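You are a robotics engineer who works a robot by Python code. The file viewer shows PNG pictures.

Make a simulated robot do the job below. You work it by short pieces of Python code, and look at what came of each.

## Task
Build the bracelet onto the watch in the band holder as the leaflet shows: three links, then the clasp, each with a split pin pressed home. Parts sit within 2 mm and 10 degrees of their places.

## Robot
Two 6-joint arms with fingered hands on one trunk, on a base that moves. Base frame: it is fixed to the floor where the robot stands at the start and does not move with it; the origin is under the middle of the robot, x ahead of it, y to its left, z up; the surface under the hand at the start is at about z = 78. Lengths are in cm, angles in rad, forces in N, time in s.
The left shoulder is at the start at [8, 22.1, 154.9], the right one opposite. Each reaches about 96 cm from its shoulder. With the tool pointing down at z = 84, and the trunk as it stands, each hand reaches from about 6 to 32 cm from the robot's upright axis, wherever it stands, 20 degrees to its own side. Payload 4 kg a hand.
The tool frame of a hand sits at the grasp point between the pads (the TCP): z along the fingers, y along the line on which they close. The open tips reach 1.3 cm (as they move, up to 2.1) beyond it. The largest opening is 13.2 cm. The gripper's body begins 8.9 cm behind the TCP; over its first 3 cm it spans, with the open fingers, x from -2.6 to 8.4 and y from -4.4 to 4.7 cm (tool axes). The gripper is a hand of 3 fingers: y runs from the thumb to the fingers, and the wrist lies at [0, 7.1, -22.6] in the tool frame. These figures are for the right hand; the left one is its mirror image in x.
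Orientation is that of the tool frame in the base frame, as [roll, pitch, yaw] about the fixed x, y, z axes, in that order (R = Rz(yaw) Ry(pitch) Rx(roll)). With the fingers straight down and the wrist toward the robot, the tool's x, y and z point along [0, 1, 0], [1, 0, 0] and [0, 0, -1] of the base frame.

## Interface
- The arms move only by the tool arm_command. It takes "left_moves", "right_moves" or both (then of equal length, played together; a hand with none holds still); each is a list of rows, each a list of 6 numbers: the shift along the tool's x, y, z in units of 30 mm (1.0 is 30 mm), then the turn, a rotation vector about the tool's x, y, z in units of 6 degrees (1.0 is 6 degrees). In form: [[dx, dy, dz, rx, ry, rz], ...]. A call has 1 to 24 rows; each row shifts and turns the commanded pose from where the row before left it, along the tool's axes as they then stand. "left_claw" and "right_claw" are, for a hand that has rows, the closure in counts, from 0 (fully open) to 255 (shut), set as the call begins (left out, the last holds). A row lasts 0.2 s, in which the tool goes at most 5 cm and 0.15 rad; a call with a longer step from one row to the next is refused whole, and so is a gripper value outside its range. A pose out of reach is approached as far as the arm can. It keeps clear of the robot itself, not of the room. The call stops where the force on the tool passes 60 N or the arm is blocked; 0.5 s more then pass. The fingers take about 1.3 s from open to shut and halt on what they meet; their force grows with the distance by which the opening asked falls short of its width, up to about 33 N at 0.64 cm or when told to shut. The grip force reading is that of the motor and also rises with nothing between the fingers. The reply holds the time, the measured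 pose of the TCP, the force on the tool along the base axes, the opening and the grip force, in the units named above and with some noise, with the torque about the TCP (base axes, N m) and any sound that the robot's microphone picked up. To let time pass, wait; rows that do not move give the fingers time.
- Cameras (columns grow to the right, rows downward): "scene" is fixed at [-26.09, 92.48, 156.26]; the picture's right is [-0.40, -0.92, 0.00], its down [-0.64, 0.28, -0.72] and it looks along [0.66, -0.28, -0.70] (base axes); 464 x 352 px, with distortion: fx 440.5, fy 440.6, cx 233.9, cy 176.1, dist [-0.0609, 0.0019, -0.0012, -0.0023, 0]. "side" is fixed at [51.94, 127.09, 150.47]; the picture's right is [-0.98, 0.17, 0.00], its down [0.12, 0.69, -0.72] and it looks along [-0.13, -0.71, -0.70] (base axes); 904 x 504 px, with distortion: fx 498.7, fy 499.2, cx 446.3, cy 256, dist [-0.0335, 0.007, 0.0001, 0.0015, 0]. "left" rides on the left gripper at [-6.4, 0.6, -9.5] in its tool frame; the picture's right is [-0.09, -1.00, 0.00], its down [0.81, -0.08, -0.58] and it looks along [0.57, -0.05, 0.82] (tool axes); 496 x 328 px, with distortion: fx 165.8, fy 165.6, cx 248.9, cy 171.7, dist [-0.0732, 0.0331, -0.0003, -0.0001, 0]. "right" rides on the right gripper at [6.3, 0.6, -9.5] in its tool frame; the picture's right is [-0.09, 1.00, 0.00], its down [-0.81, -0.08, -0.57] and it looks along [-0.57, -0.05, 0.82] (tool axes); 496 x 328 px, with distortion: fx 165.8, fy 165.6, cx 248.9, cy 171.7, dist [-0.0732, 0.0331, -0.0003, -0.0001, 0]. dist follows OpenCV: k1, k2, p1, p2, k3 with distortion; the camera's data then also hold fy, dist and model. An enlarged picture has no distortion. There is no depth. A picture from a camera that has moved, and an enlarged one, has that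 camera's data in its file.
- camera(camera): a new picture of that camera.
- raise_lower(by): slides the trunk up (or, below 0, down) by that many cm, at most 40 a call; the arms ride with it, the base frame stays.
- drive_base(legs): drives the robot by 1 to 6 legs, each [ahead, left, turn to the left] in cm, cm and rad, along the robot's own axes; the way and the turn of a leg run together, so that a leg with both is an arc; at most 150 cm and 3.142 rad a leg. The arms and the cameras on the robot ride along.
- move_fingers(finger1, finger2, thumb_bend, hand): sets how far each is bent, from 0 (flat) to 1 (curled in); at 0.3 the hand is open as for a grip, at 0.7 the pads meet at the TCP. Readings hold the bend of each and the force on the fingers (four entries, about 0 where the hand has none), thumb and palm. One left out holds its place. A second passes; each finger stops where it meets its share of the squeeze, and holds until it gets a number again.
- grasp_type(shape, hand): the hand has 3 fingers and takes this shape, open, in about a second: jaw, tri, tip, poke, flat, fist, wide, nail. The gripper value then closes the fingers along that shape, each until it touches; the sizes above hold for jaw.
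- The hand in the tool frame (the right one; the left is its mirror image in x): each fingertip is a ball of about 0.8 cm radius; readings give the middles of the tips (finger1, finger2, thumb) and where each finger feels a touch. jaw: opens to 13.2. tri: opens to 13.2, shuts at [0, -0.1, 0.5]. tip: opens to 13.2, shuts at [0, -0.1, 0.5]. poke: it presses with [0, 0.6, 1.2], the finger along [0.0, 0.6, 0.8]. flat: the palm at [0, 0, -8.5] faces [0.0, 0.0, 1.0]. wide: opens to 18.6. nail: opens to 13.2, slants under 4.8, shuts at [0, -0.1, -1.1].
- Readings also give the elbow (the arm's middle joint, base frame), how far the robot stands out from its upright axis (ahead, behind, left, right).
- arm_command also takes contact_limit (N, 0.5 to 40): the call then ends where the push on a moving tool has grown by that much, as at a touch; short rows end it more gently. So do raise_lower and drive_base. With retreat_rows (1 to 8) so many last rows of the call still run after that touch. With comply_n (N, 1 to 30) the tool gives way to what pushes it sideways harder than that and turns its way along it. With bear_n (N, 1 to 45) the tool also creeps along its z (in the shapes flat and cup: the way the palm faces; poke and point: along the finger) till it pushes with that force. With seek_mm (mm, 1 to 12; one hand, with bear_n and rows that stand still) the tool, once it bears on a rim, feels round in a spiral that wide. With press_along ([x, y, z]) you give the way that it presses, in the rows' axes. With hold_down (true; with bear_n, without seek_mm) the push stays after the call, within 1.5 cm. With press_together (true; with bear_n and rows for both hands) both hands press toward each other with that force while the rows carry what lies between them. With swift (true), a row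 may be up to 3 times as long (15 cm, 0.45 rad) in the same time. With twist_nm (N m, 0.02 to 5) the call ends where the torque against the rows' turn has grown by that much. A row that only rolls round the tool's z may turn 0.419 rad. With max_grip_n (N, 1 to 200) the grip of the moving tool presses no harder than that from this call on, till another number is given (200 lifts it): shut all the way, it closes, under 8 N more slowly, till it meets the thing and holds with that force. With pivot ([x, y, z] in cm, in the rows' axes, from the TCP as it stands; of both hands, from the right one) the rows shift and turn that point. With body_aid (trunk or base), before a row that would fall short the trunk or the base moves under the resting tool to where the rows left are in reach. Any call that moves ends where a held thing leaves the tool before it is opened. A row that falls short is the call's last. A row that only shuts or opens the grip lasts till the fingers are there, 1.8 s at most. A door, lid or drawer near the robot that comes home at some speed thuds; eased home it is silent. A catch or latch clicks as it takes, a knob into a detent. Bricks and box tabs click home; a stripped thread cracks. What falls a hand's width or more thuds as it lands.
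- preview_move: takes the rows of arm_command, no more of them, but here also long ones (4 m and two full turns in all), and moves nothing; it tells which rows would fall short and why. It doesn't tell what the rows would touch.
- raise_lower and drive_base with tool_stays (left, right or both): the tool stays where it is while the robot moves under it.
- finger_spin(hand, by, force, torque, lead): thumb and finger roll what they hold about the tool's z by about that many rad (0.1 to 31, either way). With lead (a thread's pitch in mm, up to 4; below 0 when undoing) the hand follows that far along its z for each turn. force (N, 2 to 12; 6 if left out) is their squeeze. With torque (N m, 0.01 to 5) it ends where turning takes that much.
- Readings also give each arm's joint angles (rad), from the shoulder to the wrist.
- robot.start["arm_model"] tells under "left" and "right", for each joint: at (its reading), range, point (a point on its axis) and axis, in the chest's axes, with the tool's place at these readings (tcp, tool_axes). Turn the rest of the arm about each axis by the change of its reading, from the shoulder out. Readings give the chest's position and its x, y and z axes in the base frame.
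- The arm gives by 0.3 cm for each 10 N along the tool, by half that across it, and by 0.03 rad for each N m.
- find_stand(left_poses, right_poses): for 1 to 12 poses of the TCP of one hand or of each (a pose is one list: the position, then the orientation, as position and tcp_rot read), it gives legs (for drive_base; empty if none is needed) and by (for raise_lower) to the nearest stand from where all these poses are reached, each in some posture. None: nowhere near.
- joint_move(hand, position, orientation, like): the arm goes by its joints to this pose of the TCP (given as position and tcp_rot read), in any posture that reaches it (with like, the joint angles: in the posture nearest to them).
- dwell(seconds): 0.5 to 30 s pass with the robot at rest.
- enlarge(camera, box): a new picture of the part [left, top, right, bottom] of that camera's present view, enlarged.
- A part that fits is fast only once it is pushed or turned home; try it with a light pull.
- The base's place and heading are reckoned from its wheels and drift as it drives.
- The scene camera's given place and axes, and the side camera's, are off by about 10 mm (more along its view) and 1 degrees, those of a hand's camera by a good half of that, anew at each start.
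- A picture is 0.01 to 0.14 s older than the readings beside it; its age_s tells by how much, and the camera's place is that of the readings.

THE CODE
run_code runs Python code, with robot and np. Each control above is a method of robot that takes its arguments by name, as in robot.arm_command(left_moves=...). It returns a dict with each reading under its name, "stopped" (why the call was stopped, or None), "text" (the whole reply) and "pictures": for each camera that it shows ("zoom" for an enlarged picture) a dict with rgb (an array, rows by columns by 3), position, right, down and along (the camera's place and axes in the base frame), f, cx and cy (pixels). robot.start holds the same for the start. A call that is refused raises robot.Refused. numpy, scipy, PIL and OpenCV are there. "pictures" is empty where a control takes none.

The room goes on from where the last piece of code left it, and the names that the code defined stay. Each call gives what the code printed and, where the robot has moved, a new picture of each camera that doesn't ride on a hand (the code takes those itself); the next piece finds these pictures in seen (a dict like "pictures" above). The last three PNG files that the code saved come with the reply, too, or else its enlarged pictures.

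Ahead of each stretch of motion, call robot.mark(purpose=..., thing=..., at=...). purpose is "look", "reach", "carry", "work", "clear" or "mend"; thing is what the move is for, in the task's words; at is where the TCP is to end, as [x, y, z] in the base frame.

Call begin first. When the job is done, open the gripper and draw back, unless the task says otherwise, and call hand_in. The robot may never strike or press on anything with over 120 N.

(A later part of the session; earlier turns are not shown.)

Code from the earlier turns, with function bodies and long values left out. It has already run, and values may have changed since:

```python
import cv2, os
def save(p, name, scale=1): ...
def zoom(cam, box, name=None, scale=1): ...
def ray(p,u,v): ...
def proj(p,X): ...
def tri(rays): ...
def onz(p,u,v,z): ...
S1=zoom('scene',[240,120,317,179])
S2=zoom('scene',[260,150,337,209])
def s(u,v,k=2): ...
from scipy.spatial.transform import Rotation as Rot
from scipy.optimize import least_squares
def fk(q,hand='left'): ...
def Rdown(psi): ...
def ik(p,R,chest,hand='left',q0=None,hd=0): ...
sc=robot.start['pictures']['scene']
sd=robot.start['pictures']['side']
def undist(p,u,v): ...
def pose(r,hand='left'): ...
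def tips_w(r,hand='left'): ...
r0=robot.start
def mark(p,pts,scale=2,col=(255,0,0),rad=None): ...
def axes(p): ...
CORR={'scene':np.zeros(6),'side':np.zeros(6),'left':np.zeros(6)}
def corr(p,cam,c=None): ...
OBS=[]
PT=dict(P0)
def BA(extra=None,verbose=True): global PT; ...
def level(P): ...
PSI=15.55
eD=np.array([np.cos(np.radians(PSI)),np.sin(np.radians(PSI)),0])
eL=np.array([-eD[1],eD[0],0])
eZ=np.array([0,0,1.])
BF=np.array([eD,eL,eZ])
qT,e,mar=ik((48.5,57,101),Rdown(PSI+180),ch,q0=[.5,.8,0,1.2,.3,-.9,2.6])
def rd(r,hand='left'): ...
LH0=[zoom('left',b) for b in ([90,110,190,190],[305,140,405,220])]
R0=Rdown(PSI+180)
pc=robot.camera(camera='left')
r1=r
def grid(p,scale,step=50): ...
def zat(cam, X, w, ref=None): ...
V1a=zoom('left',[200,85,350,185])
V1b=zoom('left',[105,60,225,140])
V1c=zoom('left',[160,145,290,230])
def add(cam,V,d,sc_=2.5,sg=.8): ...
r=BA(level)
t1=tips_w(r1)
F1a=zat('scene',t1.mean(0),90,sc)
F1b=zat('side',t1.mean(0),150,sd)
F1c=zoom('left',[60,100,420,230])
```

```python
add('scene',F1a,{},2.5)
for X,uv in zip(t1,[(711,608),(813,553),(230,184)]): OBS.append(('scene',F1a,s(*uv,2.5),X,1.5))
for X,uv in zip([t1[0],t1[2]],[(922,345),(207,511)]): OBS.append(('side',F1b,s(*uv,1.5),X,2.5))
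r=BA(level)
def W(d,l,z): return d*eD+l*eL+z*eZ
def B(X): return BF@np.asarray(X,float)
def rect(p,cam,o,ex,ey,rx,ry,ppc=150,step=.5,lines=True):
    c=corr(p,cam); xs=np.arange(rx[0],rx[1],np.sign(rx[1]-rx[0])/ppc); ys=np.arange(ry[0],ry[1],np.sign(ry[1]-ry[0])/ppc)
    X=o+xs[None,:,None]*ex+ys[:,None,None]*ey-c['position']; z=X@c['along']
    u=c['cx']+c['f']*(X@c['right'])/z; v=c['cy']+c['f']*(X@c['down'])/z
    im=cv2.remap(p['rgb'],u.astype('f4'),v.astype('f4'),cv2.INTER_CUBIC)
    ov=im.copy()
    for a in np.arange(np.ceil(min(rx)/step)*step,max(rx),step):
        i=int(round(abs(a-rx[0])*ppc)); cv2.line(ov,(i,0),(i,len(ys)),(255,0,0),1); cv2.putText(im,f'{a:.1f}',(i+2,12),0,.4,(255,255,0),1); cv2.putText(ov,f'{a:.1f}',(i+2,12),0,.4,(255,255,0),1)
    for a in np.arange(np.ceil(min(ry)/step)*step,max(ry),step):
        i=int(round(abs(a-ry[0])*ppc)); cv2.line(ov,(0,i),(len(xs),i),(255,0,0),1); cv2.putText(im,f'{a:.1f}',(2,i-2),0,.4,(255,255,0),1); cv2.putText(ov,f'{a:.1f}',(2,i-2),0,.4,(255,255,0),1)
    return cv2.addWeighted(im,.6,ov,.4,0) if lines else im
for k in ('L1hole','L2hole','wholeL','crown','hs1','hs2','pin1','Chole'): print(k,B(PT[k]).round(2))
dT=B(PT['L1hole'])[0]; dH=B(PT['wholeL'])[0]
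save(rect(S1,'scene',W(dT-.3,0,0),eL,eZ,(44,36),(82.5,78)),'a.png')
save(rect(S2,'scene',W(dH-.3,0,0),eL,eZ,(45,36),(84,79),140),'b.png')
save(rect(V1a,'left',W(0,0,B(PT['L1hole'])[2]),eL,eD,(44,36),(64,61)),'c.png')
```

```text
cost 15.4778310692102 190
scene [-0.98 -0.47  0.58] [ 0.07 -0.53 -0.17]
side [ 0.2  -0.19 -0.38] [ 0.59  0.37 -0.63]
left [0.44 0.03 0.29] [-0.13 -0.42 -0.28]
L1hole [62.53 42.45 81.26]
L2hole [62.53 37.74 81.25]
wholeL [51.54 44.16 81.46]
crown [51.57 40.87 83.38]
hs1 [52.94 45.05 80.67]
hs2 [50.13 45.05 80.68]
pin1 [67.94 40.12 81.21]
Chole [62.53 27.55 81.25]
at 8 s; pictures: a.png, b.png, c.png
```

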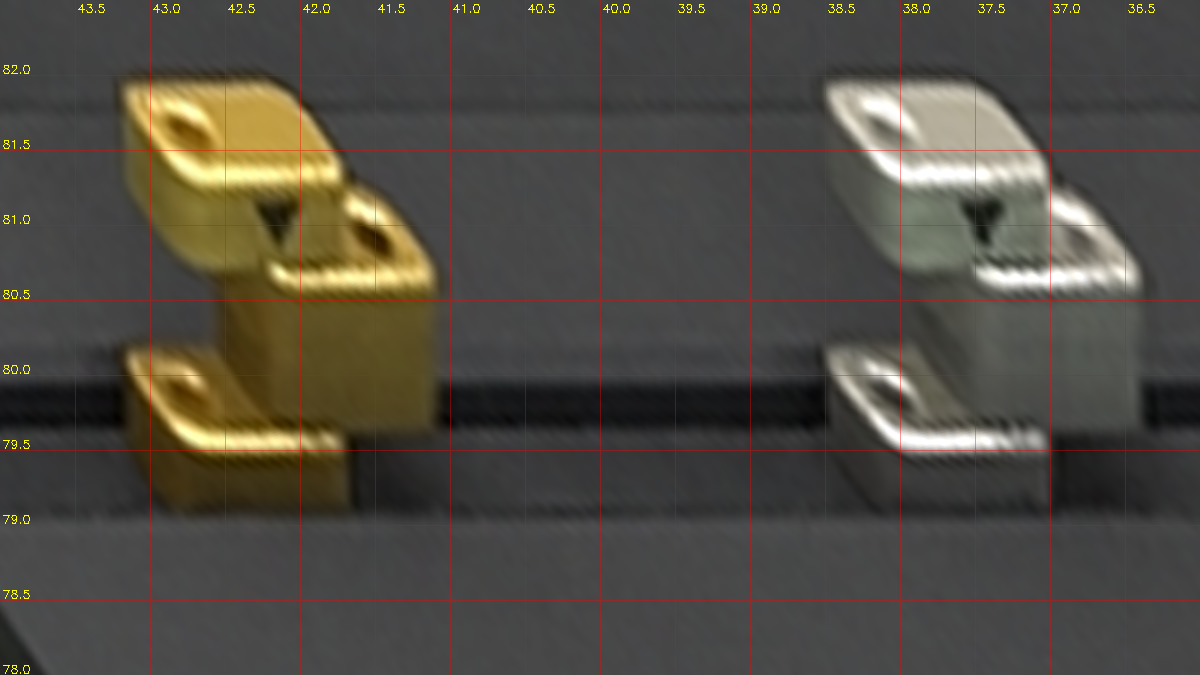

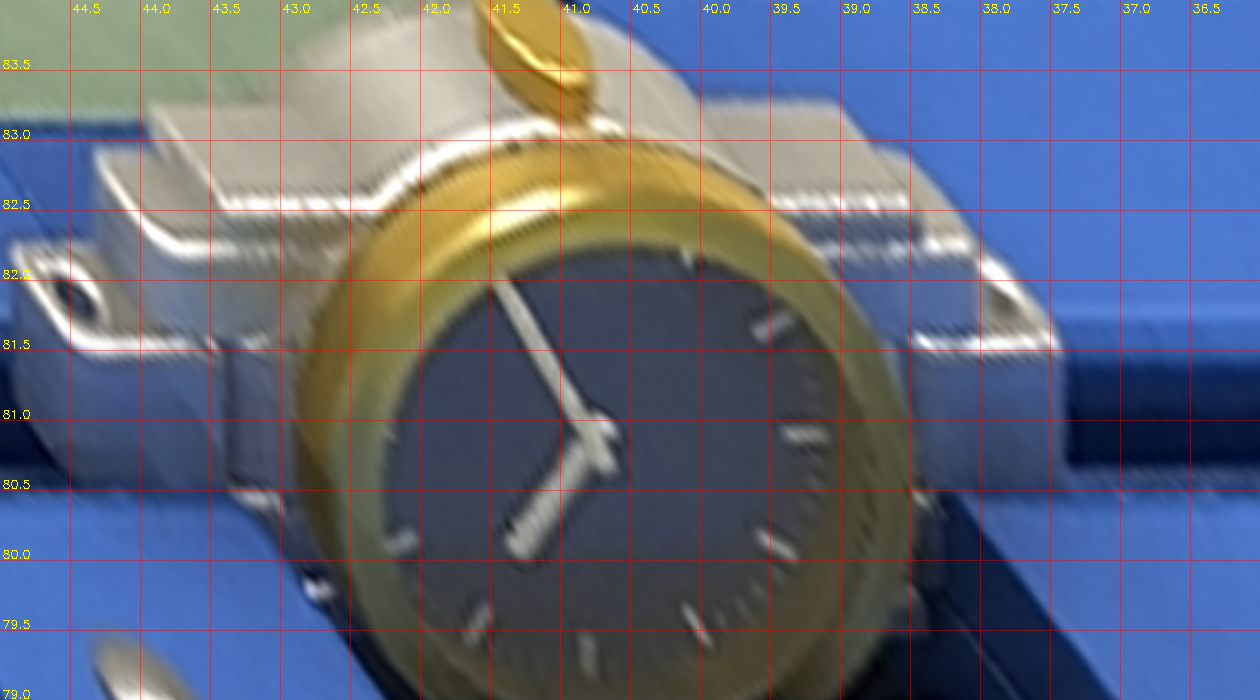

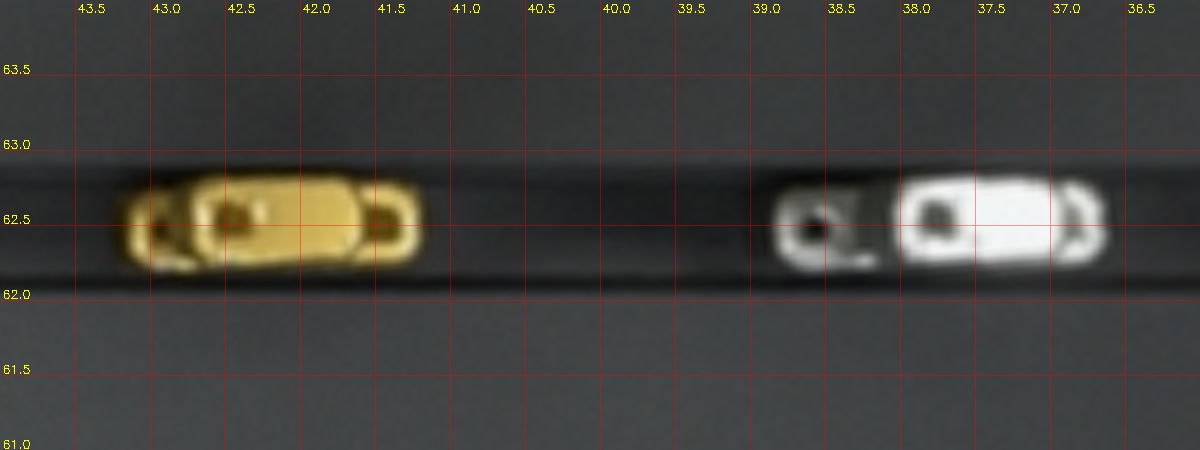

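```python
LAST=r1
def rows_to(p0,Rs,way,step=3.0,ang=.14):
    # way: list of (pos, R or None, n or None); returns rows
    rows=[]; p=np.array(p0,float); R=Rs.copy()
    for w in way:
        pt=np.array(w[0],float); Rt=R if w[1] is None else w[1]
        rv=Rot.from_matrix(R.T@Rt).as_rotvec()
        n=w[2] if len(w)>2 and w[2] else int(max(1,np.ceil(np.linalg.norm(pt-p)/step),np.ceil(np.linalg.norm(rv)/ang)))
        d=(pt-p)/n
        for i in range(n):
            rows.append([float(x) for x in np.r_[R.T@d/3.0, np.degrees(rv/n)/6]]); R=R@Rot.from_rotvec(rv/n).as_matrix()
        p=pt
    return rows
def go(way,claw=None,still=0,step=3.0,show=True,**kw):
    global LAST
    p,R=pose(LAST); rows=rows_to(p,R,way,step)+[[0.]*6]*still
    if claw is not None: kw['left_claw']=int(claw)
    LAST=robot.arm_command(left_moves=rows,**kw)
    if show: rd(LAST)
    return LAST
def mk(purpose,thing,X): robot.mark(purpose=purpose,thing=thing,at=[round(float(x),1) for x in X])
X=W(62.53,42.0,85.0); mk('reach','first gold link',X)
r=go([(X,R0,6)],claw=210); print(r['text'])
pc=robot.camera(camera='left')['pictures']['left']; save(pc,'a.png',2)
t=tips_w(r)
save(mark(corr(zat('scene',W(62.5,42,84),77,sc),'scene'),t,2.5,rad=.8),'b.png'); save(mark(corr(zat('side',W(62.5,42,84),150,sd),'side'),t,1.5,rad=.8),'c.png')
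```

```text
t 9.8 stop None bench [62.47 41.95 85.06] rot [-3.139, -0.004, -1.3] F [-0.2, 0.0, -0.7] w 3.52 g 0.0
  tips [[-1.13, 2.42, 0.53], [1.21, 2.45, 0.47], [0.01, -2.54, 0.45]] ff [0.0, 0.1, 0.1, 0.0, 0.0, 0.0] q [0.777, 0.253, 0.0, 1.319, 0.393, -0.974, 2.515]
clock: 9.8
left_position: [48.94, 57.16, 85.06]
left_tcp_rot: [-3.139, -0.004, -1.3]
left_ft_force: [-0.2, 0.0, -0.7]
left_wrist_torque: [-0.03, -0.03, 0.0]
left_width: 3.52
left_grip_force: 0.0
left_shape: tip
left_bend: [0.6, 0.6, 0.6]
left_finger forces: [0.0, 0.1, 0.1, 0.0, 0.0, 0.0]
left_fingertips: [[-1.13, 2.42, 0.53], [1.21, 2.45, 0.47], [0.01, -2.54, 0.45]]
left_joint angles: [0.777, 0.253, 0.0, 1.319, 0.393, -0.974, 2.515]
left_elbow: [17.42, 31.14, 111.63]
right_position: [57.78, 7.04, 92.43]
right_tcp_rot: [-3.141, 0.001, 1.571]
right_ft_force: [0.1, 0.4, 0.0]
right_wrist_torque: [-0.03, 0.02, -0.01]
right_width: 13.19
right_grip_force: 0.0
right_shape: jaw
right_bend: [0.3, 0.3, 0.3]
right_finger forces: [0.0, 0.0, 0.1, 0.0, 0.0, 0.0]
right_fingertips: [[1.16, 7.44, 0.49], [-1.25, 7.36, 0.45], [-0.02, -7.55, 0.38]]
right_joint angles: [-0.475, 0.841, 0.0, 0.559, 0.332, -2.019, 0.522]
right_elbow: [35.35, -8.01, 124.95]
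left joints allow a turn about the tool's z of: [2.443, -0.349]
trunk travel left (down, up): [-72.1, 11.9]
robot x, y, heading: [0.21, 0.05, -0.0]
stands out: [71.4, 29.0, 65.9, 31.5]
chest position: [0.41, 0.16, 146.72]
chest axes: [[1.0, 0.0, -0.0028], [0.0, 1.0, -0.0016], [0.0028, 0.0016, 1.0]]
at 10 s; pictures: scene, side, a.png, b.png, c.png
```

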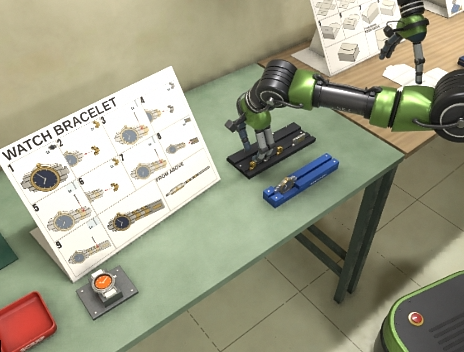

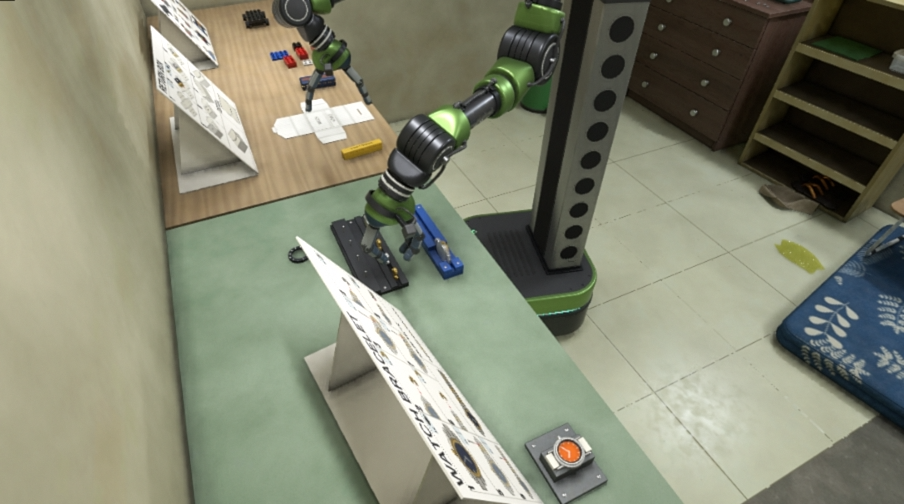

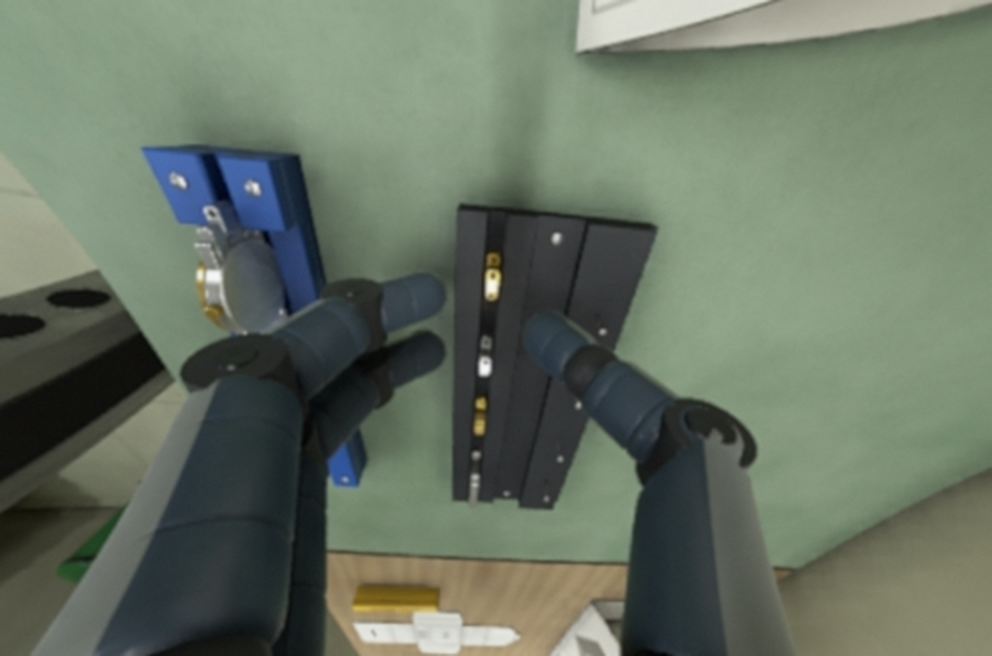

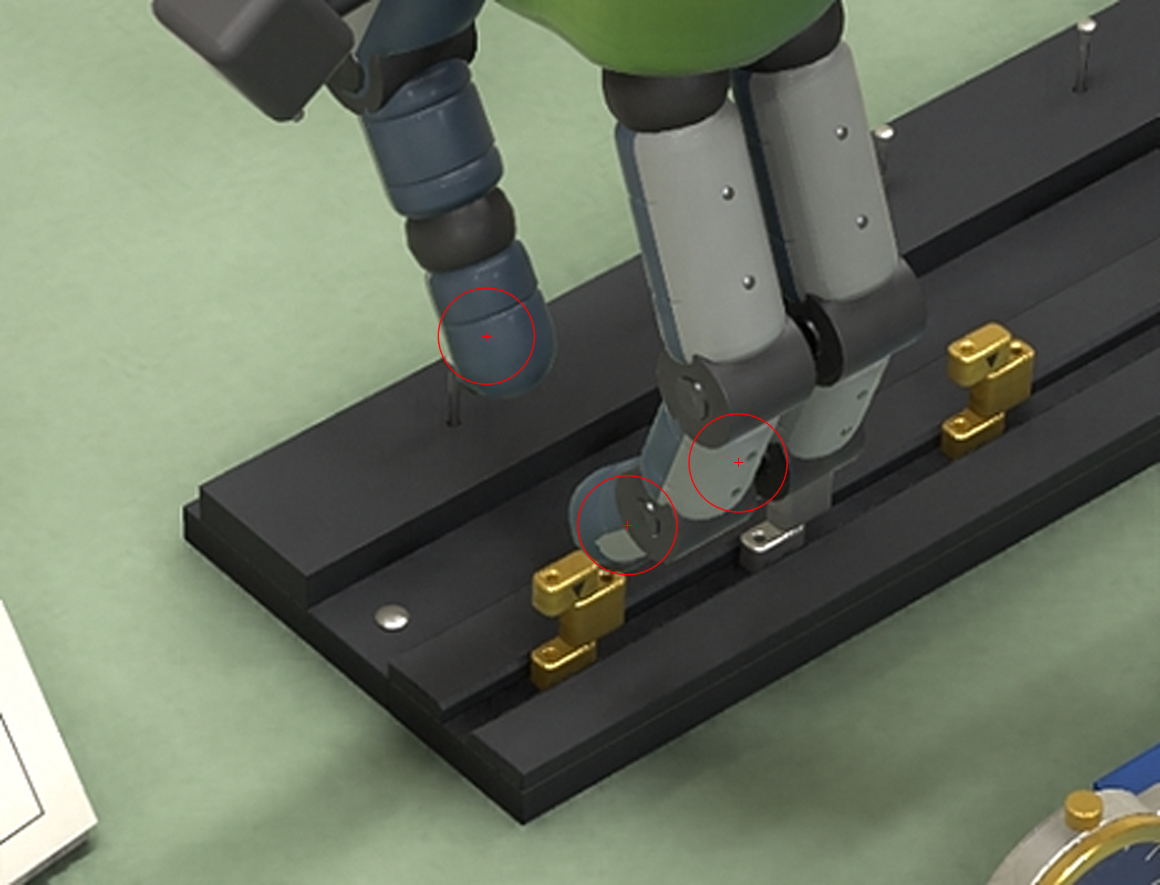

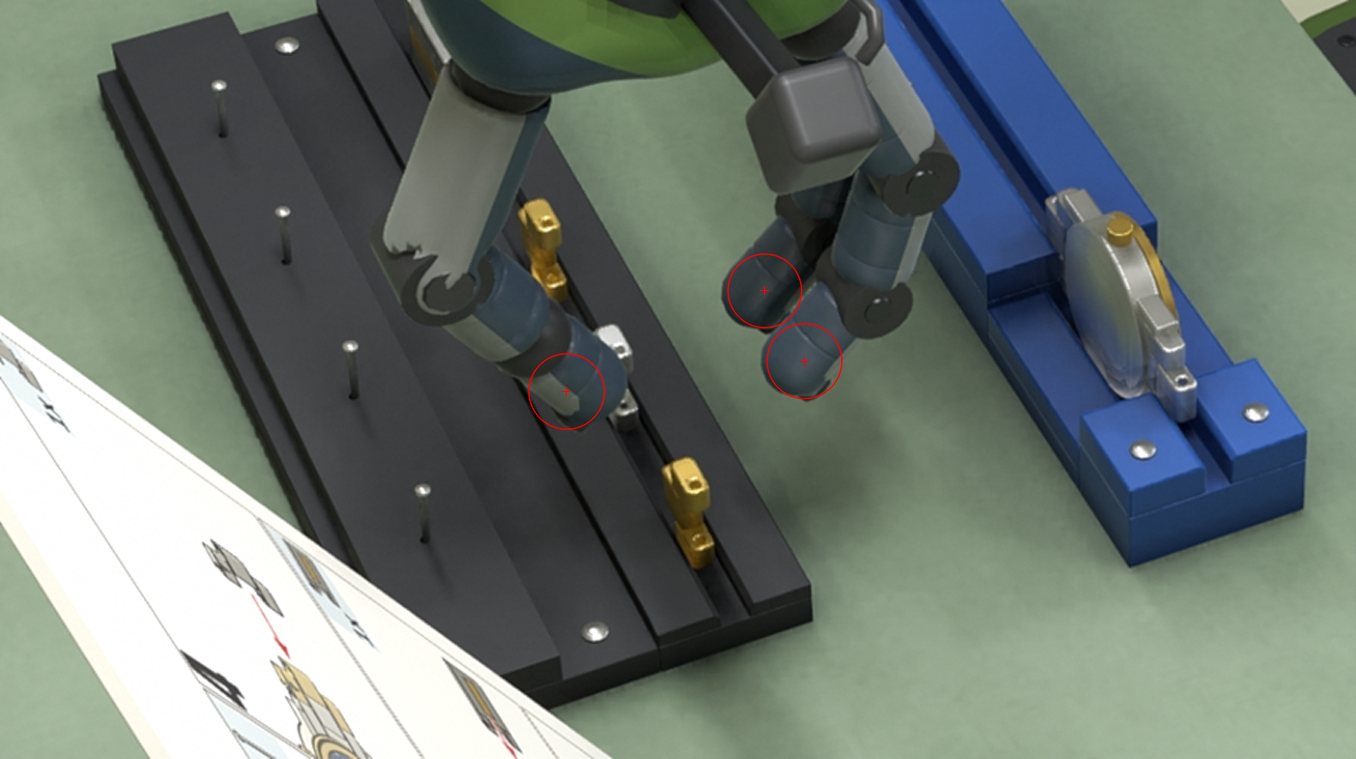

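```python
r=robot.camera(camera='left'); print(r['text']); print(r.keys())
V2=zoom('left',[190,110,310,200]); print(V2['f'])
save(mark(corr(V2,'left'),list(PT.values()),2.5),'a.png')
```

```text
taken
dict_keys(['stopped', 'text', 'taken', 'pictures'])
587.0
at 10 s; pictures: a.png
```

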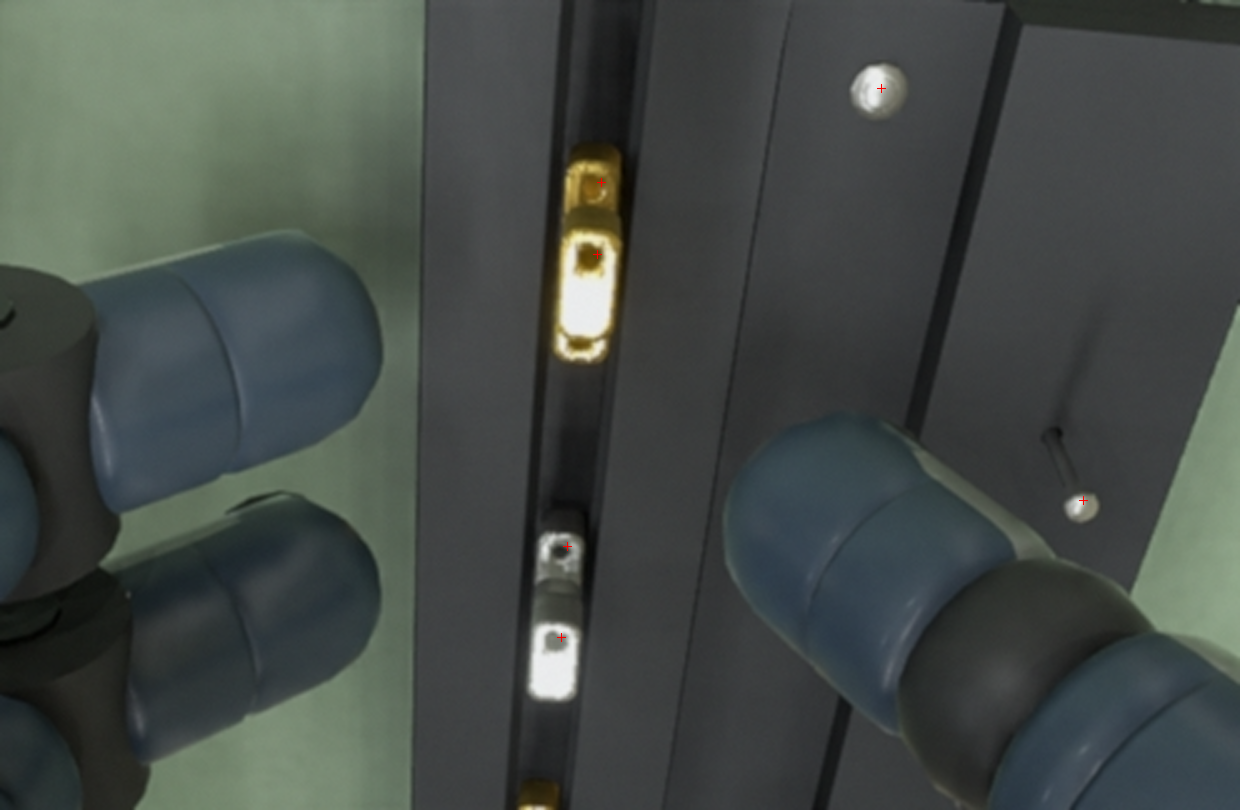

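```python
add('left',V2,{'tscrA':(879,90),'L1hole':(590,256),'L1low':(593,186),'L2hole':(555,640),'L2low':(561,551),'pin1':(1080,506)})
X=W(62.48,42.0,83.0); mk('reach','first gold link',X)
r=go([(X,R0,3)],claw=235,still=1)
V3=zoom('left',[190,110,310,200]); t=tips_w(r)
save(mark(corr(V3,'left'),t,2.5,rad=.8),'a.png')
save(mark(corr(zat('scene',W(62.5,42,83),77,sc),'scene'),t,2.5,rad=.8),'b.png'); save(mark(corr(zat('side',W(62.5,42,83),150,sd),'side'),t,1.5,rad=.8),'c.png')
```

```text
t 11.2 stop None bench [62.45 42.07 82.78] rot [3.135, 0.0, -1.299] F [0.6, -0.8, 0.2] w 0.93 g 0.2
  tips [[-1.16, 1.13, 0.47], [1.21, 1.22, 0.43], [-0.05, -1.29, 0.37]] ff [0.0, 0.1, 0.1, 0.0, 0.1, 0.0] q [0.773, 0.267, 0.0, 1.237, 0.4, -0.916, 2.491]
at 11 s; pictures: scene, side, a.png, b.png, c.png
```

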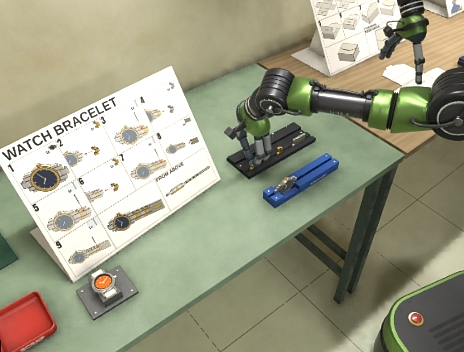

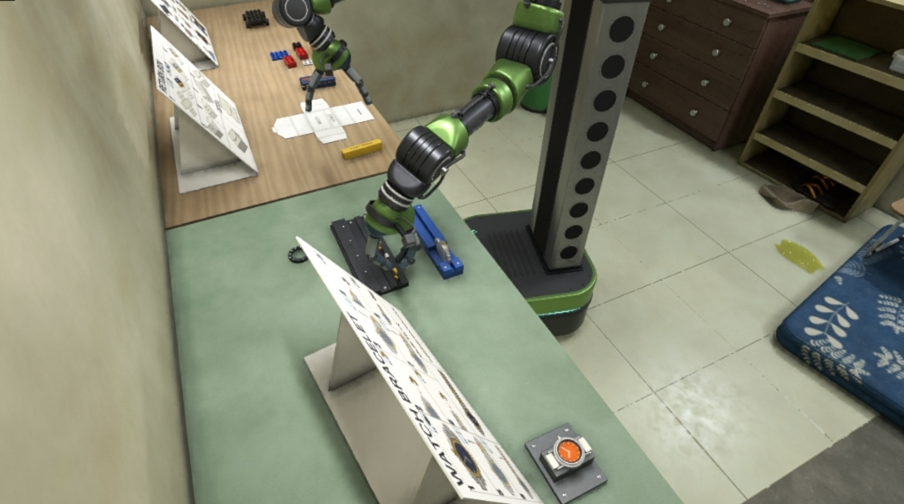

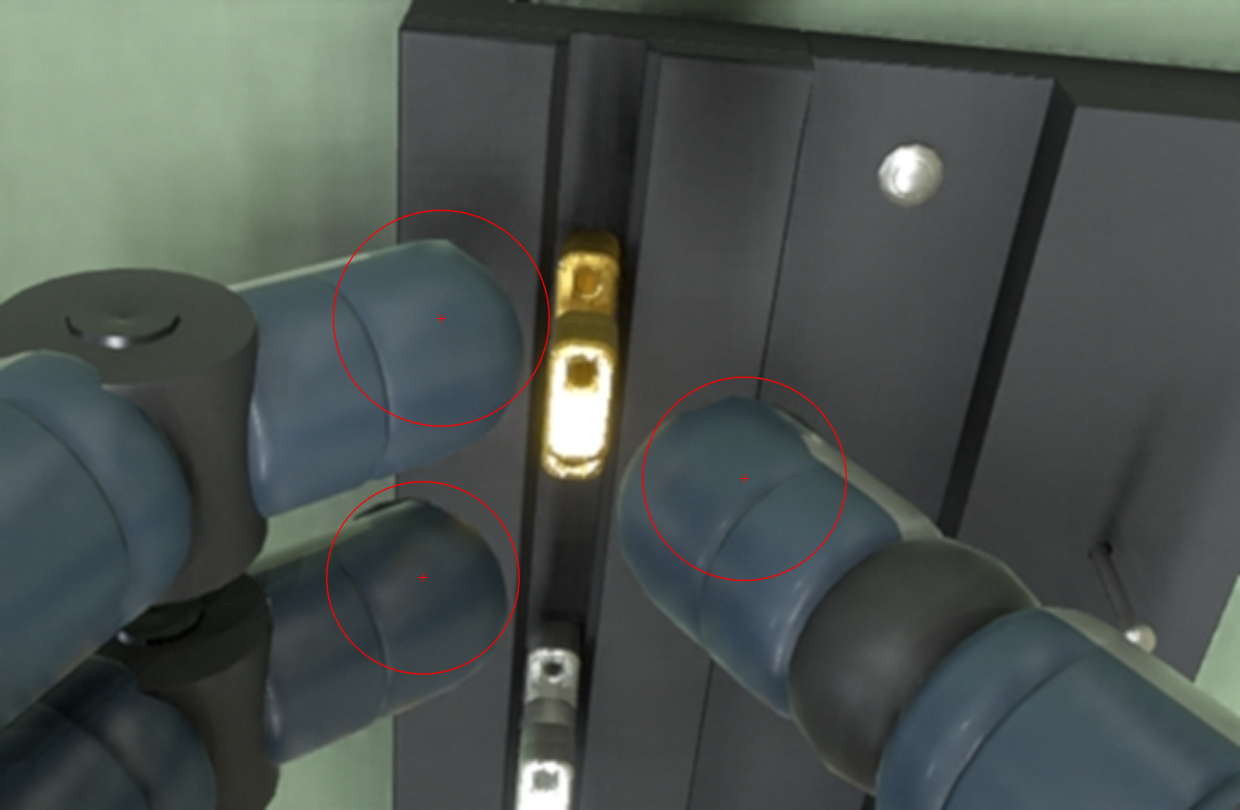

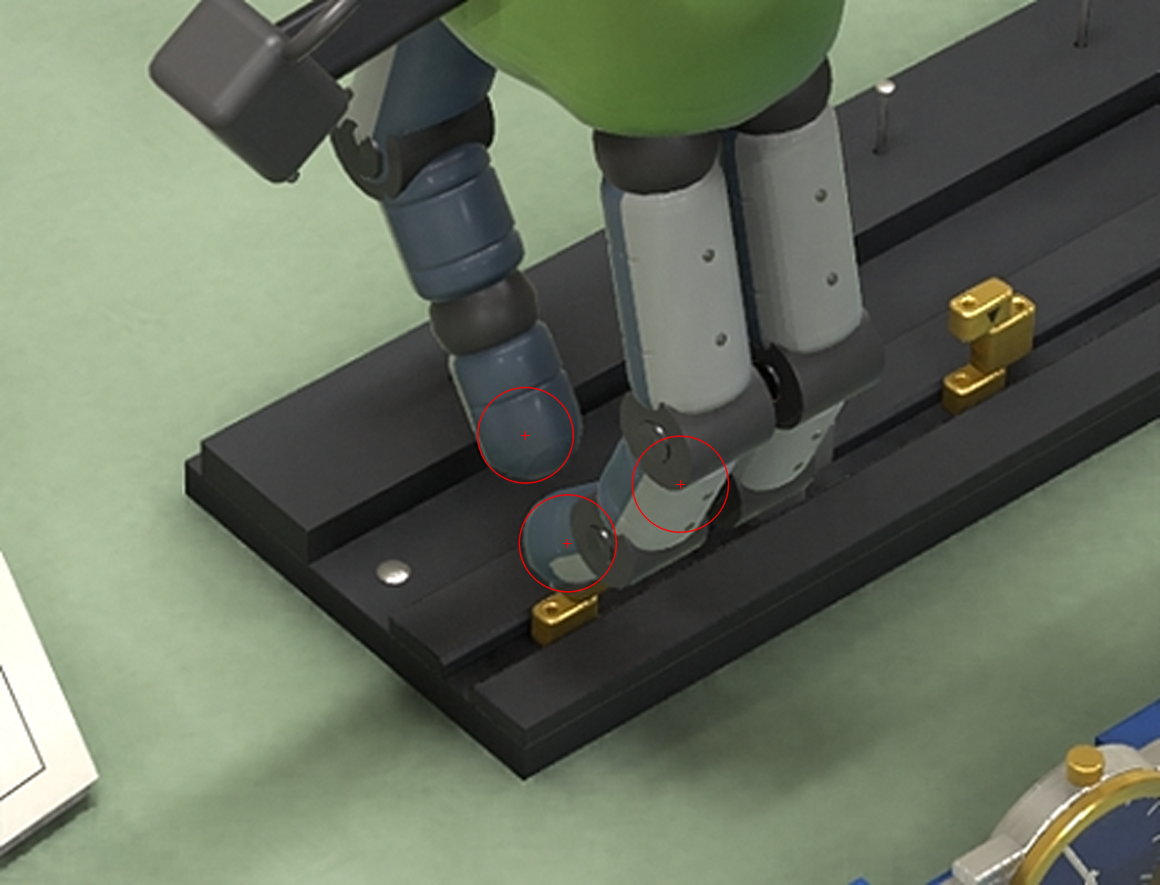

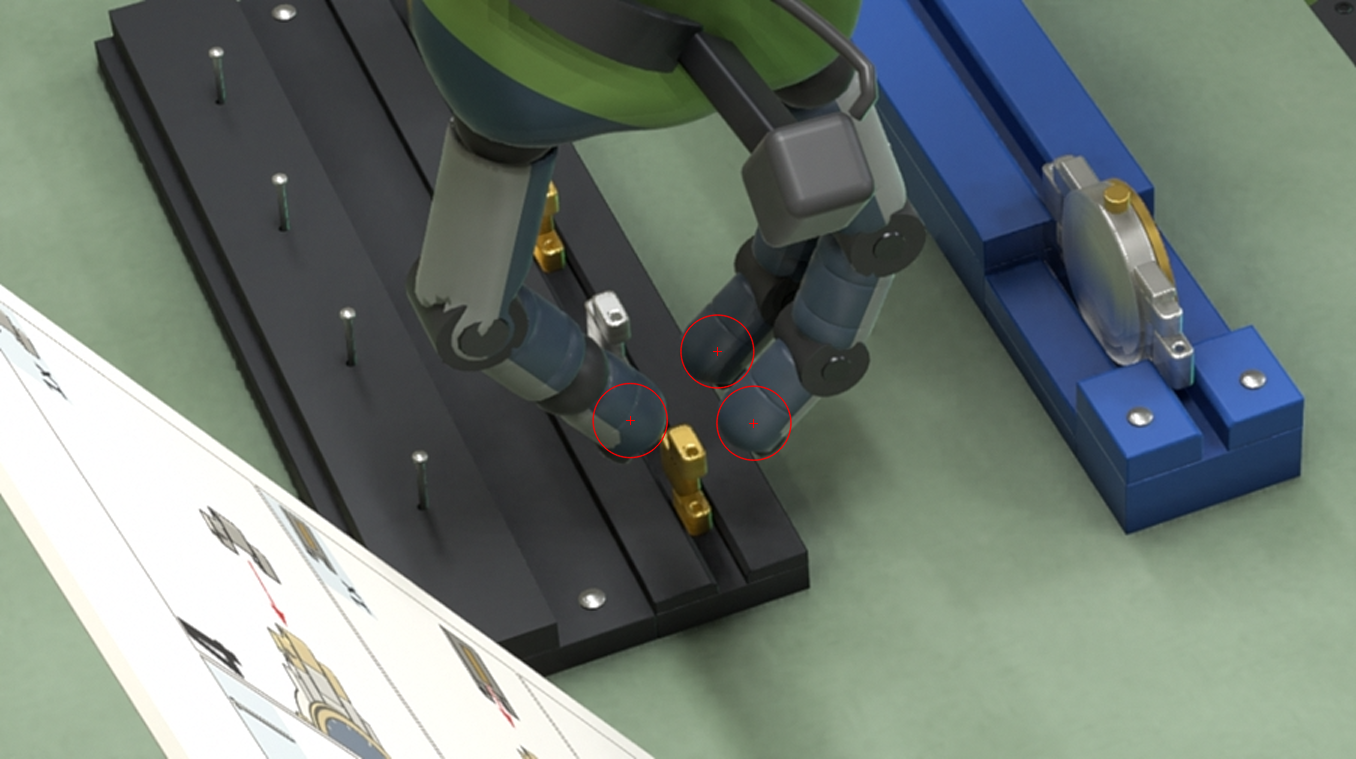

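```python
def ortho(A):
    U,_,Vt=np.linalg.svd(A); return U@Vt
p_,R_=pose(r0); MT=R_.T@(LH0[0]['position']-p_); MR=R_.T@ortho(axes(LH0[0])); print(MT,MR.round(3))
p_,R_=pose(r1); print(R_.T@(V1a['position']-p_), (R_.T@ortho(axes(V1a))).round(3))
def tcp_of(V):
    R=ortho(axes(V))@MR.T; return V['position']-R@MT, R
def tilt(R,Rref): return np.degrees(BF@Rot.from_matrix(R@Rref.T).as_rotvec()).round(2)
for V in (V1a,V1b,V2,V3)+tuple(robot.camera(camera='left')['pictures']['left'] for i in range(4)):
    p_,R_=tcp_of(V); print(B(p_).round(3),tilt(R_,R0))
add('left',V3,{'tscrA':(910,174),'L1hole':(581,372),'L1low':(588,281),'L2hole':(546,779),'L2low':(553,668),'pin1':(1141,637)})
p_,R_=tcp_of(V3); t3=np.array(LAST['left_fingertips'])@R_.T+p_
for X,uv in zip(t3,[(408,349),(405,600),(730,508)]): OBS.append(('left',V3,s(*uv,2.5),X,3))
r=BA(level)
for k in PT: print(k,B(PT[k]).round(2))
i=0
for o in OBS:
    if o[0]=='left': print(o[3] if isinstance(o[3],str) else 'tip',(r.fun[2*i:2*i+2]*o[4]).round(1),end='; ')
    i+=1
```

```text
[-6.24870332  0.47930843 -9.53780742] [[-0.095  0.814  0.572]
 [-0.996 -0.077 -0.055]
 [-0.001 -0.575  0.818]]
[-6.319232    0.52595755 -9.53077519] [[-0.092  0.814  0.573]
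 [-0.996 -0.076 -0.052]
 [ 0.001 -0.575  0.818]]
[61.883 42.018 92.976] [ 0.14  0.13 -0.15]
[61.883 42.018 92.976] [ 0.14  0.13 -0.15]
[62.245 42.084 85.064] [-0.28 -0.05 -0.12]
[62.217 42.058 82.891] [-0.02  0.48 -0.15]
[62.217 42.058 82.891] [-0.02  0.48 -0.15]
[62.217 42.058 82.891] [-0.02  0.48 -0.15]
[62.217 42.058 82.891] [-0.02  0.48 -0.15]
[62.217 42.058 82.891] [-0.02  0.48 -0.15]
cost 45.431865355925055 220
scene [-1.17 -0.89  0.58] [-0.2  -0.39 -0.39]
side [ 0.06  0.23 -0.04] [ 0.88  0.52 -0.87]
left [ 0.5  -0.17  0.31] [-0.43 -0.89 -0.68]
pin1 [67.77 40.23 81.25]
pin2 [67.76 35.23 81.24]
pin3 [67.78 30.22 81.25]
pin4 [67.78 25.24 81.25]
tscrA [65.21 43.62 78.95]
tscrB [65.24 21.66 78.96]
L1hole [62.36 42.53 81.32]
L2hole [62.37 37.84 81.31]
L3hole [62.38 33.15 81.31]
Chole [62.38 27.65 81.31]
L1low [62.36 42.51 79.48]
L2low [62.37 37.82 79.51]
L3low [62.38 33.13 79.49]
Clow [62.38 27.65 79.52]
hs1 [52.81 45.1  80.78]
hs2 [50.01 45.08 80.79]
hs3 [52.81 25.13 80.79]
hs4 [50.   25.11 80.8 ]
crown [51.46 40.93 83.48]
wholeL [51.42 44.2  81.56]
hcorner_tbl [49.17 46.07 78.34]
tscrA [ 0.3 -0.2]; L1hole [-0.   0.1]; L1low [0.7 0.4]; L2hole [-0.1  0.2]; L2low [0.2 0.1]; L3hole [0.2 0.7]; L3low [0.7 0.2]; pin1 [ 0.6 -0.5]; pin2 [0.  0.1]; hs2 [-0.3  0.3]; hs1 [-0.4 -0.4]; wholeL [-0.5  0.1]; crown [-0.2  0.4]; hs4 [ 0.5 -0.5]; hs3 [ 0.5 -0.4]; Chole [-0.6 -0.3]; Clow [-0.  -0.2]; pin3 [-0.3  0.2]; pin4 [-0.4  0.1]; tscrB [-0.   0.1]; tscrA [-1.6  1.3]; L1hole [-1.2  1.8]; L1low [-0.3  0.7]; L2hole [-0.7  1. ]; L2low [-0.4  0.1]; pin1 [-0.6  0.2]; tscrA [ 0.9 -1.1]; L1hole [ 1.1 -1. ]; L1low [ 1.5 -1.9]; L2hole [ 0.3 -0.3]; L2low [ 1.3 -0.9]; pin1 [0.1 0.5]; tip [ 1.6 -3.1]; tip [-3.8 -0.2]; tip [-4.5 -1.6];
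at 11 s; pictures: none, as the robot has not moved
```

```python
MS=[]
for i in range(6):
    r=robot.dwell(seconds=.5); V=robot.camera(camera='left')['pictures']['left']
    p_,R_=pose(r); m=R_.T@(V['position']-p_); MS.append((m,R_.T@ortho(axes(V))))
    print(B(p_).round(2),tilt(R_,R0),'cam',B(V['position']).round(2),m.round(3),r['left_ft_force'],r['left_fingertips'],r['left_width'])
LAST=r
```

```text
[62.45 42.08 82.78] [-0.    0.38  0.02] cam [61.83 48.32 92.43] [-6.245  0.68  -9.646] [0.3, 0.5, -0.4] [[-1.24, 1.36, 0.47], [1.26, 1.28, 0.53], [0.02, -1.42, 0.33]] 0.94
[62.45 42.08 82.78] [-0.    0.38  0.02] cam [61.83 48.32 92.44] [-6.245  0.68  -9.656] [0.1, -0.2, 1.3] [[-1.24, 1.36, 0.47], [1.26, 1.28, 0.53], [0.02, -1.42, 0.33]] 0.94
[62.45 42.08 82.79] [-0.    0.38  0.02] cam [61.83 48.32 92.44] [-6.245  0.68  -9.646] [-1.0, 0.6, 0.5] [[-1.24, 1.36, 0.47], [1.26, 1.28, 0.53], [0.02, -1.42, 0.33]] 0.94
[62.45 42.08 82.79] [-0.    0.38  0.02] cam [61.83 48.32 92.44] [-6.245  0.68  -9.646] [-0.8, 0.0, 0.5] [[-1.24, 1.36, 0.47], [1.26, 1.28, 0.53], [0.02, -1.42, 0.33]] 0.94
[62.45 42.08 82.79] [-0.    0.38  0.02] cam [61.83 48.32 92.44] [-6.245  0.68  -9.646] [0.0, 0.8, 0.2] [[-1.24, 1.36, 0.47], [1.26, 1.28, 0.53], [0.02, -1.42, 0.33]] 0.94
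[62.45 42.08 82.79] [-0.    0.38  0.02] cam [61.83 48.32 92.44] [-6.245  0.68  -9.646] [0.4, 0.0, -0.7] [[-1.24, 1.36, 0.47], [1.26, 1.28, 0.53], [0.02, -1.42, 0.33]] 0.94
at 14 s; pictures: scene, side
```

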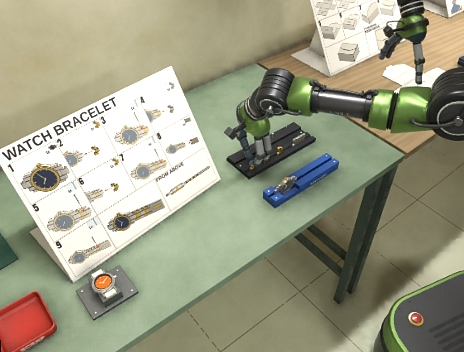

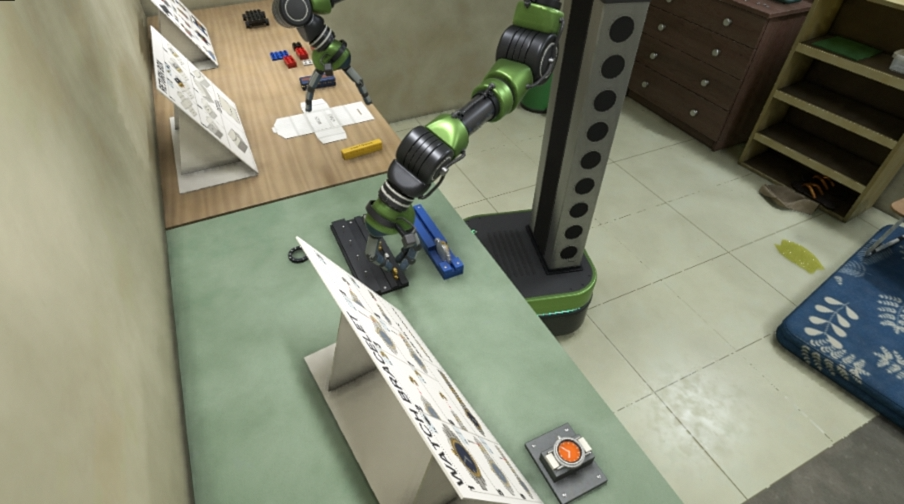

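```python
MT=np.array([-6.35,.58,-9.53]); MR=ortho(np.mean([MR,MS[0][1],pose(r1)[1].T@ortho(axes(V1a))],axis=0))
def nomtips(w): return np.array([[-1.2,.81+w/2,.47],[1.21,.81+w/2,.47],[0,-.91-w/2,.39]])
OBS=[o for o in OBS if not(o[0]=='left' and not isinstance(o[3],str))]
TIPOBS=[]  # (picture, uv, point in tool frame, sigma)
for X,uv in zip(nomtips(.94),[(408,349),(405,600),(730,508)]): TIPOBS.append((V3,s(*uv,2.5),X,2))
VO={}
def vkey(p): return tuple(np.round(p['position'],1))
def corrv(p,cam,c=None,vo=None):
    q=corr(p,cam,c)
    if cam=='left':
        o=VO.get(vkey(p),np.zeros(6)) if vo is None else vo
        q['position']=q['position']+o[:3]; Q=Rot.from_rotvec(o[3:]).as_matrix()
        for k in ('right','down','along'): q[k]=Q@q[k]
    return q
def BA(extra=None,verbose=True):
    names=sorted({o[3] for o in OBS if isinstance(o[3],str)}); cams=list(CORR)
    vs=sorted({vkey(o[1]) for o in OBS if o[0]=='left'})
    x0=np.r_[np.concatenate([CORR[c] for c in cams]),np.concatenate([PT[n] for n in names]),np.concatenate([VO.get(v,np.zeros(6)) for v in vs])]
    a=6*len(cams); b=a+3*len(names)
    def un(x):
        return {c:x[6*i:6*i+6] for i,c in enumerate(cams)},{n:x[a+3*i:a+3*i+3] for i,n in enumerate(names)},{v:x[b+6*i:b+6*i+6] for i,v in enumerate(vs)}
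    tp=[(V,uv,tcp_of(V)[0]+tcp_of(V)[1]@X,sg) for V,uv,X,sg in TIPOBS]
    def f(x):
        C,P,O=un(x); res=[]; cache={}
        for cam,p,uv,n,sg in OBS:
            if id(p) not in cache: cache[id(p)]=corrv(p,cam,C[cam],O.get(vkey(p)))
            res+=list((proj(cache[id(p)],P[n] if isinstance(n,str) else n)-uv)/sg)
        for V,uv,X,sg in tp: res+=list((proj(corr(V,'left',C['left']),X)-uv)/sg)
        for c in cams:
            k=.6 if c=='left' else 1
            res+=list(C[c][:3]/(k*np.array([.8,.8,1.5])))+list(C[c][3:]/(k*.017))
        for v in vs: res+=list(O[v][:3]/.07)+list(O[v][3:]/.002)
        if extra: res+=list(extra(P))
        return np.array(res)
    r=least_squares(f,x0,loss='soft_l1',f_scale=2,x_scale='jac'); C,P,O=un(r.x); CORR.update(C); PT.update(P); VO.update(O)
    if verbose:
        print('cost',r.cost,len(r.fun))
        for c in cams: print(c,C[c][:3].round(2),np.degrees(C[c][3:]).round(2))
        for v in vs: print(B(v).round(1),B(O[v][:3]).round(3),np.degrees(B(O[v][3:])).round(2))
        n=2*len(OBS); print('tips',r.fun[n:n+2*len(tp)].round(1))
    return r
r=BA(level)
for k in PT: print(k,B(PT[k]).round(2))
for V,rr in ((V1a,(61.97,41.95,92.98)),(V2,(62.47,41.95,85.06)),(V3,(62.45,42.08,82.78))):
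    print(B(tcp_of(V)[0]).round(2),'reading-cam',(rr-B(tcp_of(V)[0])).round(2))
```

```text
cost 26.676464176935408 238
scene [-0.92 -0.51  0.58] [ 0.05 -0.56 -0.18]
side [ 0.13 -0.12 -0.32] [ 0.65  0.43 -0.68]
left [ 0.46 -0.05  0.23] [-0.13 -0.45 -0.3 ]
[ 61.5  48.3 102.5] [-0.013 -0.037  0.026] [-0.03  0.04  0.01]
[61.7 48.4 94.6] [ 0.021 -0.04  -0.033] [-0.    0.01  0.05]
[61.8 48.3 92.4] [ 0.072  0.027 -0.034] [ 0.02 -0.06 -0.03]
tips [-0.9 -1.4 -1.   0.2  1.5  0.9]
pin1 [67.91 40.2  81.28]
pin2 [67.89 35.2  81.28]
pin3 [67.9  30.19 81.28]
pin4 [67.9  25.21 81.28]
tscrA [65.36 43.62 78.97]
tscrB [65.36 21.65 78.98]
L1hole [62.48 42.51 81.32]
L2hole [62.49 37.82 81.31]
L3hole [62.49 33.12 81.32]
Chole [62.49 27.63 81.32]
L1low [62.49 42.5  79.49]
L2low [62.5  37.81 79.51]
L3low [62.5  33.11 79.49]
Clow [62.5  27.63 79.52]
hs1 [52.91 45.11 80.74]
hs2 [50.1  45.1  80.75]
hs3 [52.91 25.14 80.75]
hs4 [50.1  25.14 80.76]
crown [51.54 40.93 83.45]
wholeL [51.51 44.22 81.53]
hcorner_tbl [49.29 46.09 78.29]
[62.01 41.92 92.98] reading-cam [-0.04  0.03 -0.  ]
[62.37 41.99 85.07] reading-cam [ 0.1  -0.04 -0.01]
[62.34 41.96 82.9 ] reading-cam [ 0.11  0.12 -0.12]
at 14 s; pictures: none, as the robot has not moved
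```

```python
def est(V):
    p,R=tcp_of(V); o=VO.get(vkey(V))
    if o is not None:
        Q=Rot.from_rotvec(o[3:]).as_matrix(); R=Q@R; p=V['position']+o[:3]-R@MT
    return p,R
def cur():
    V=robot.camera(camera='left')['pictures']['left']
    if vkey(V) in VO: return est(V)
    p,R=tcp_of(V); p2,R2=pose(LAST)
    return (p+p2)/2, ortho(R+R2)
def go(way,claw=None,still=0,step=3.0,show=True,frm=None,**kw):
    global LAST
    p,R=cur() if frm is None else frm
    rows=rows_to(p,R,way,step)+[[0.]*6]*still
    if claw is not None: kw['left_claw']=int(claw)
    LAST=robot.arm_command(left_moves=rows,**kw)
    if show: rd(LAST)
    return LAST
def fing(**kw):
    global LAST
    LAST=robot.move_fingers(hand='left',**kw); rd(LAST); print('  bend',LAST['left_bend'],[ (k,v) for k,v in LAST.items() if 'touch' in k or 'sound' in k]); return LAST
RL=Rdown(PSI+180-32.5); PP=np.array([.605,-.05,.43])
def tcpfor(X,R,pp): return np.array(X)-R@pp
def hz(name='a.png',box=(190,110,310,200),pts=None,extra=(),scale=2.5):
    V=zoom('left',box); c=corrv(V,'left')
    im=mark(c,(list(PT.values()) if pts is None else pts)+list(extra),scale); save(im,name); return V
G1=W(62.48,42.0,80.95); T=tcpfor(G1,RL,PP); mk('reach','first gold link',T)
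fing(finger1=.5)
r=go([(T+[0,0,1.45],RL,5),(T,RL,3)],still=1,max_grip_n=8)
V4=hz(box=(190,115,300,195)); p_,R_=tcp_of(V4); print('pinch',B(p_+R_@PP).round(2),tilt(R_,RL))
t=nomtips(.94)@R_.T+p_
save(mark(corr(zat('scene',G1,77,sc),'scene'),t[1:],2.5,rad=.86),'b.png'); save(mark(corr(zat('side',G1,150,sd),'side'),t[1:],1.5,rad=.86),'c.png')
```

```text
t 15.2 stop None bench [62.45 42.08 82.78] rot [3.135, 0.0, -1.299] F [0.5, 0.3, -0.6] w 4.05 g 0.0
  tips [[-1.15, 4.09, 0.5], [1.26, 1.28, 0.53], [0.02, -1.42, 0.33]] ff [0.1, 0.0, 0.1, 0.0, 0.0, 0.1] q [0.773, 0.267, 0.0, 1.239, 0.4, -0.916, 2.491]
  bend [0.5, 0.67, 0.67] []
t 17.3 stop None bench [62.96 42.56 81.45] rot [-3.135, 0.0, -1.864] F [-0.3, 0.0, -1.0] w 4.1 g 0.1
  tips [[-1.15, 4.09, 0.5], [1.26, 1.28, 0.53], [0.02, -1.42, 0.33]] ff [0.0, 0.1, 0.0, 0.1, 0.0, 0.0] q [0.836, 0.386, 0.0, 1.019, 0.695, -1.157, 1.805]
pinch [62.64 41.94 80.99] [-0.21 -0.33  0.15]
at 17 s; pictures: scene, side, a.png, b.png, c.png
```

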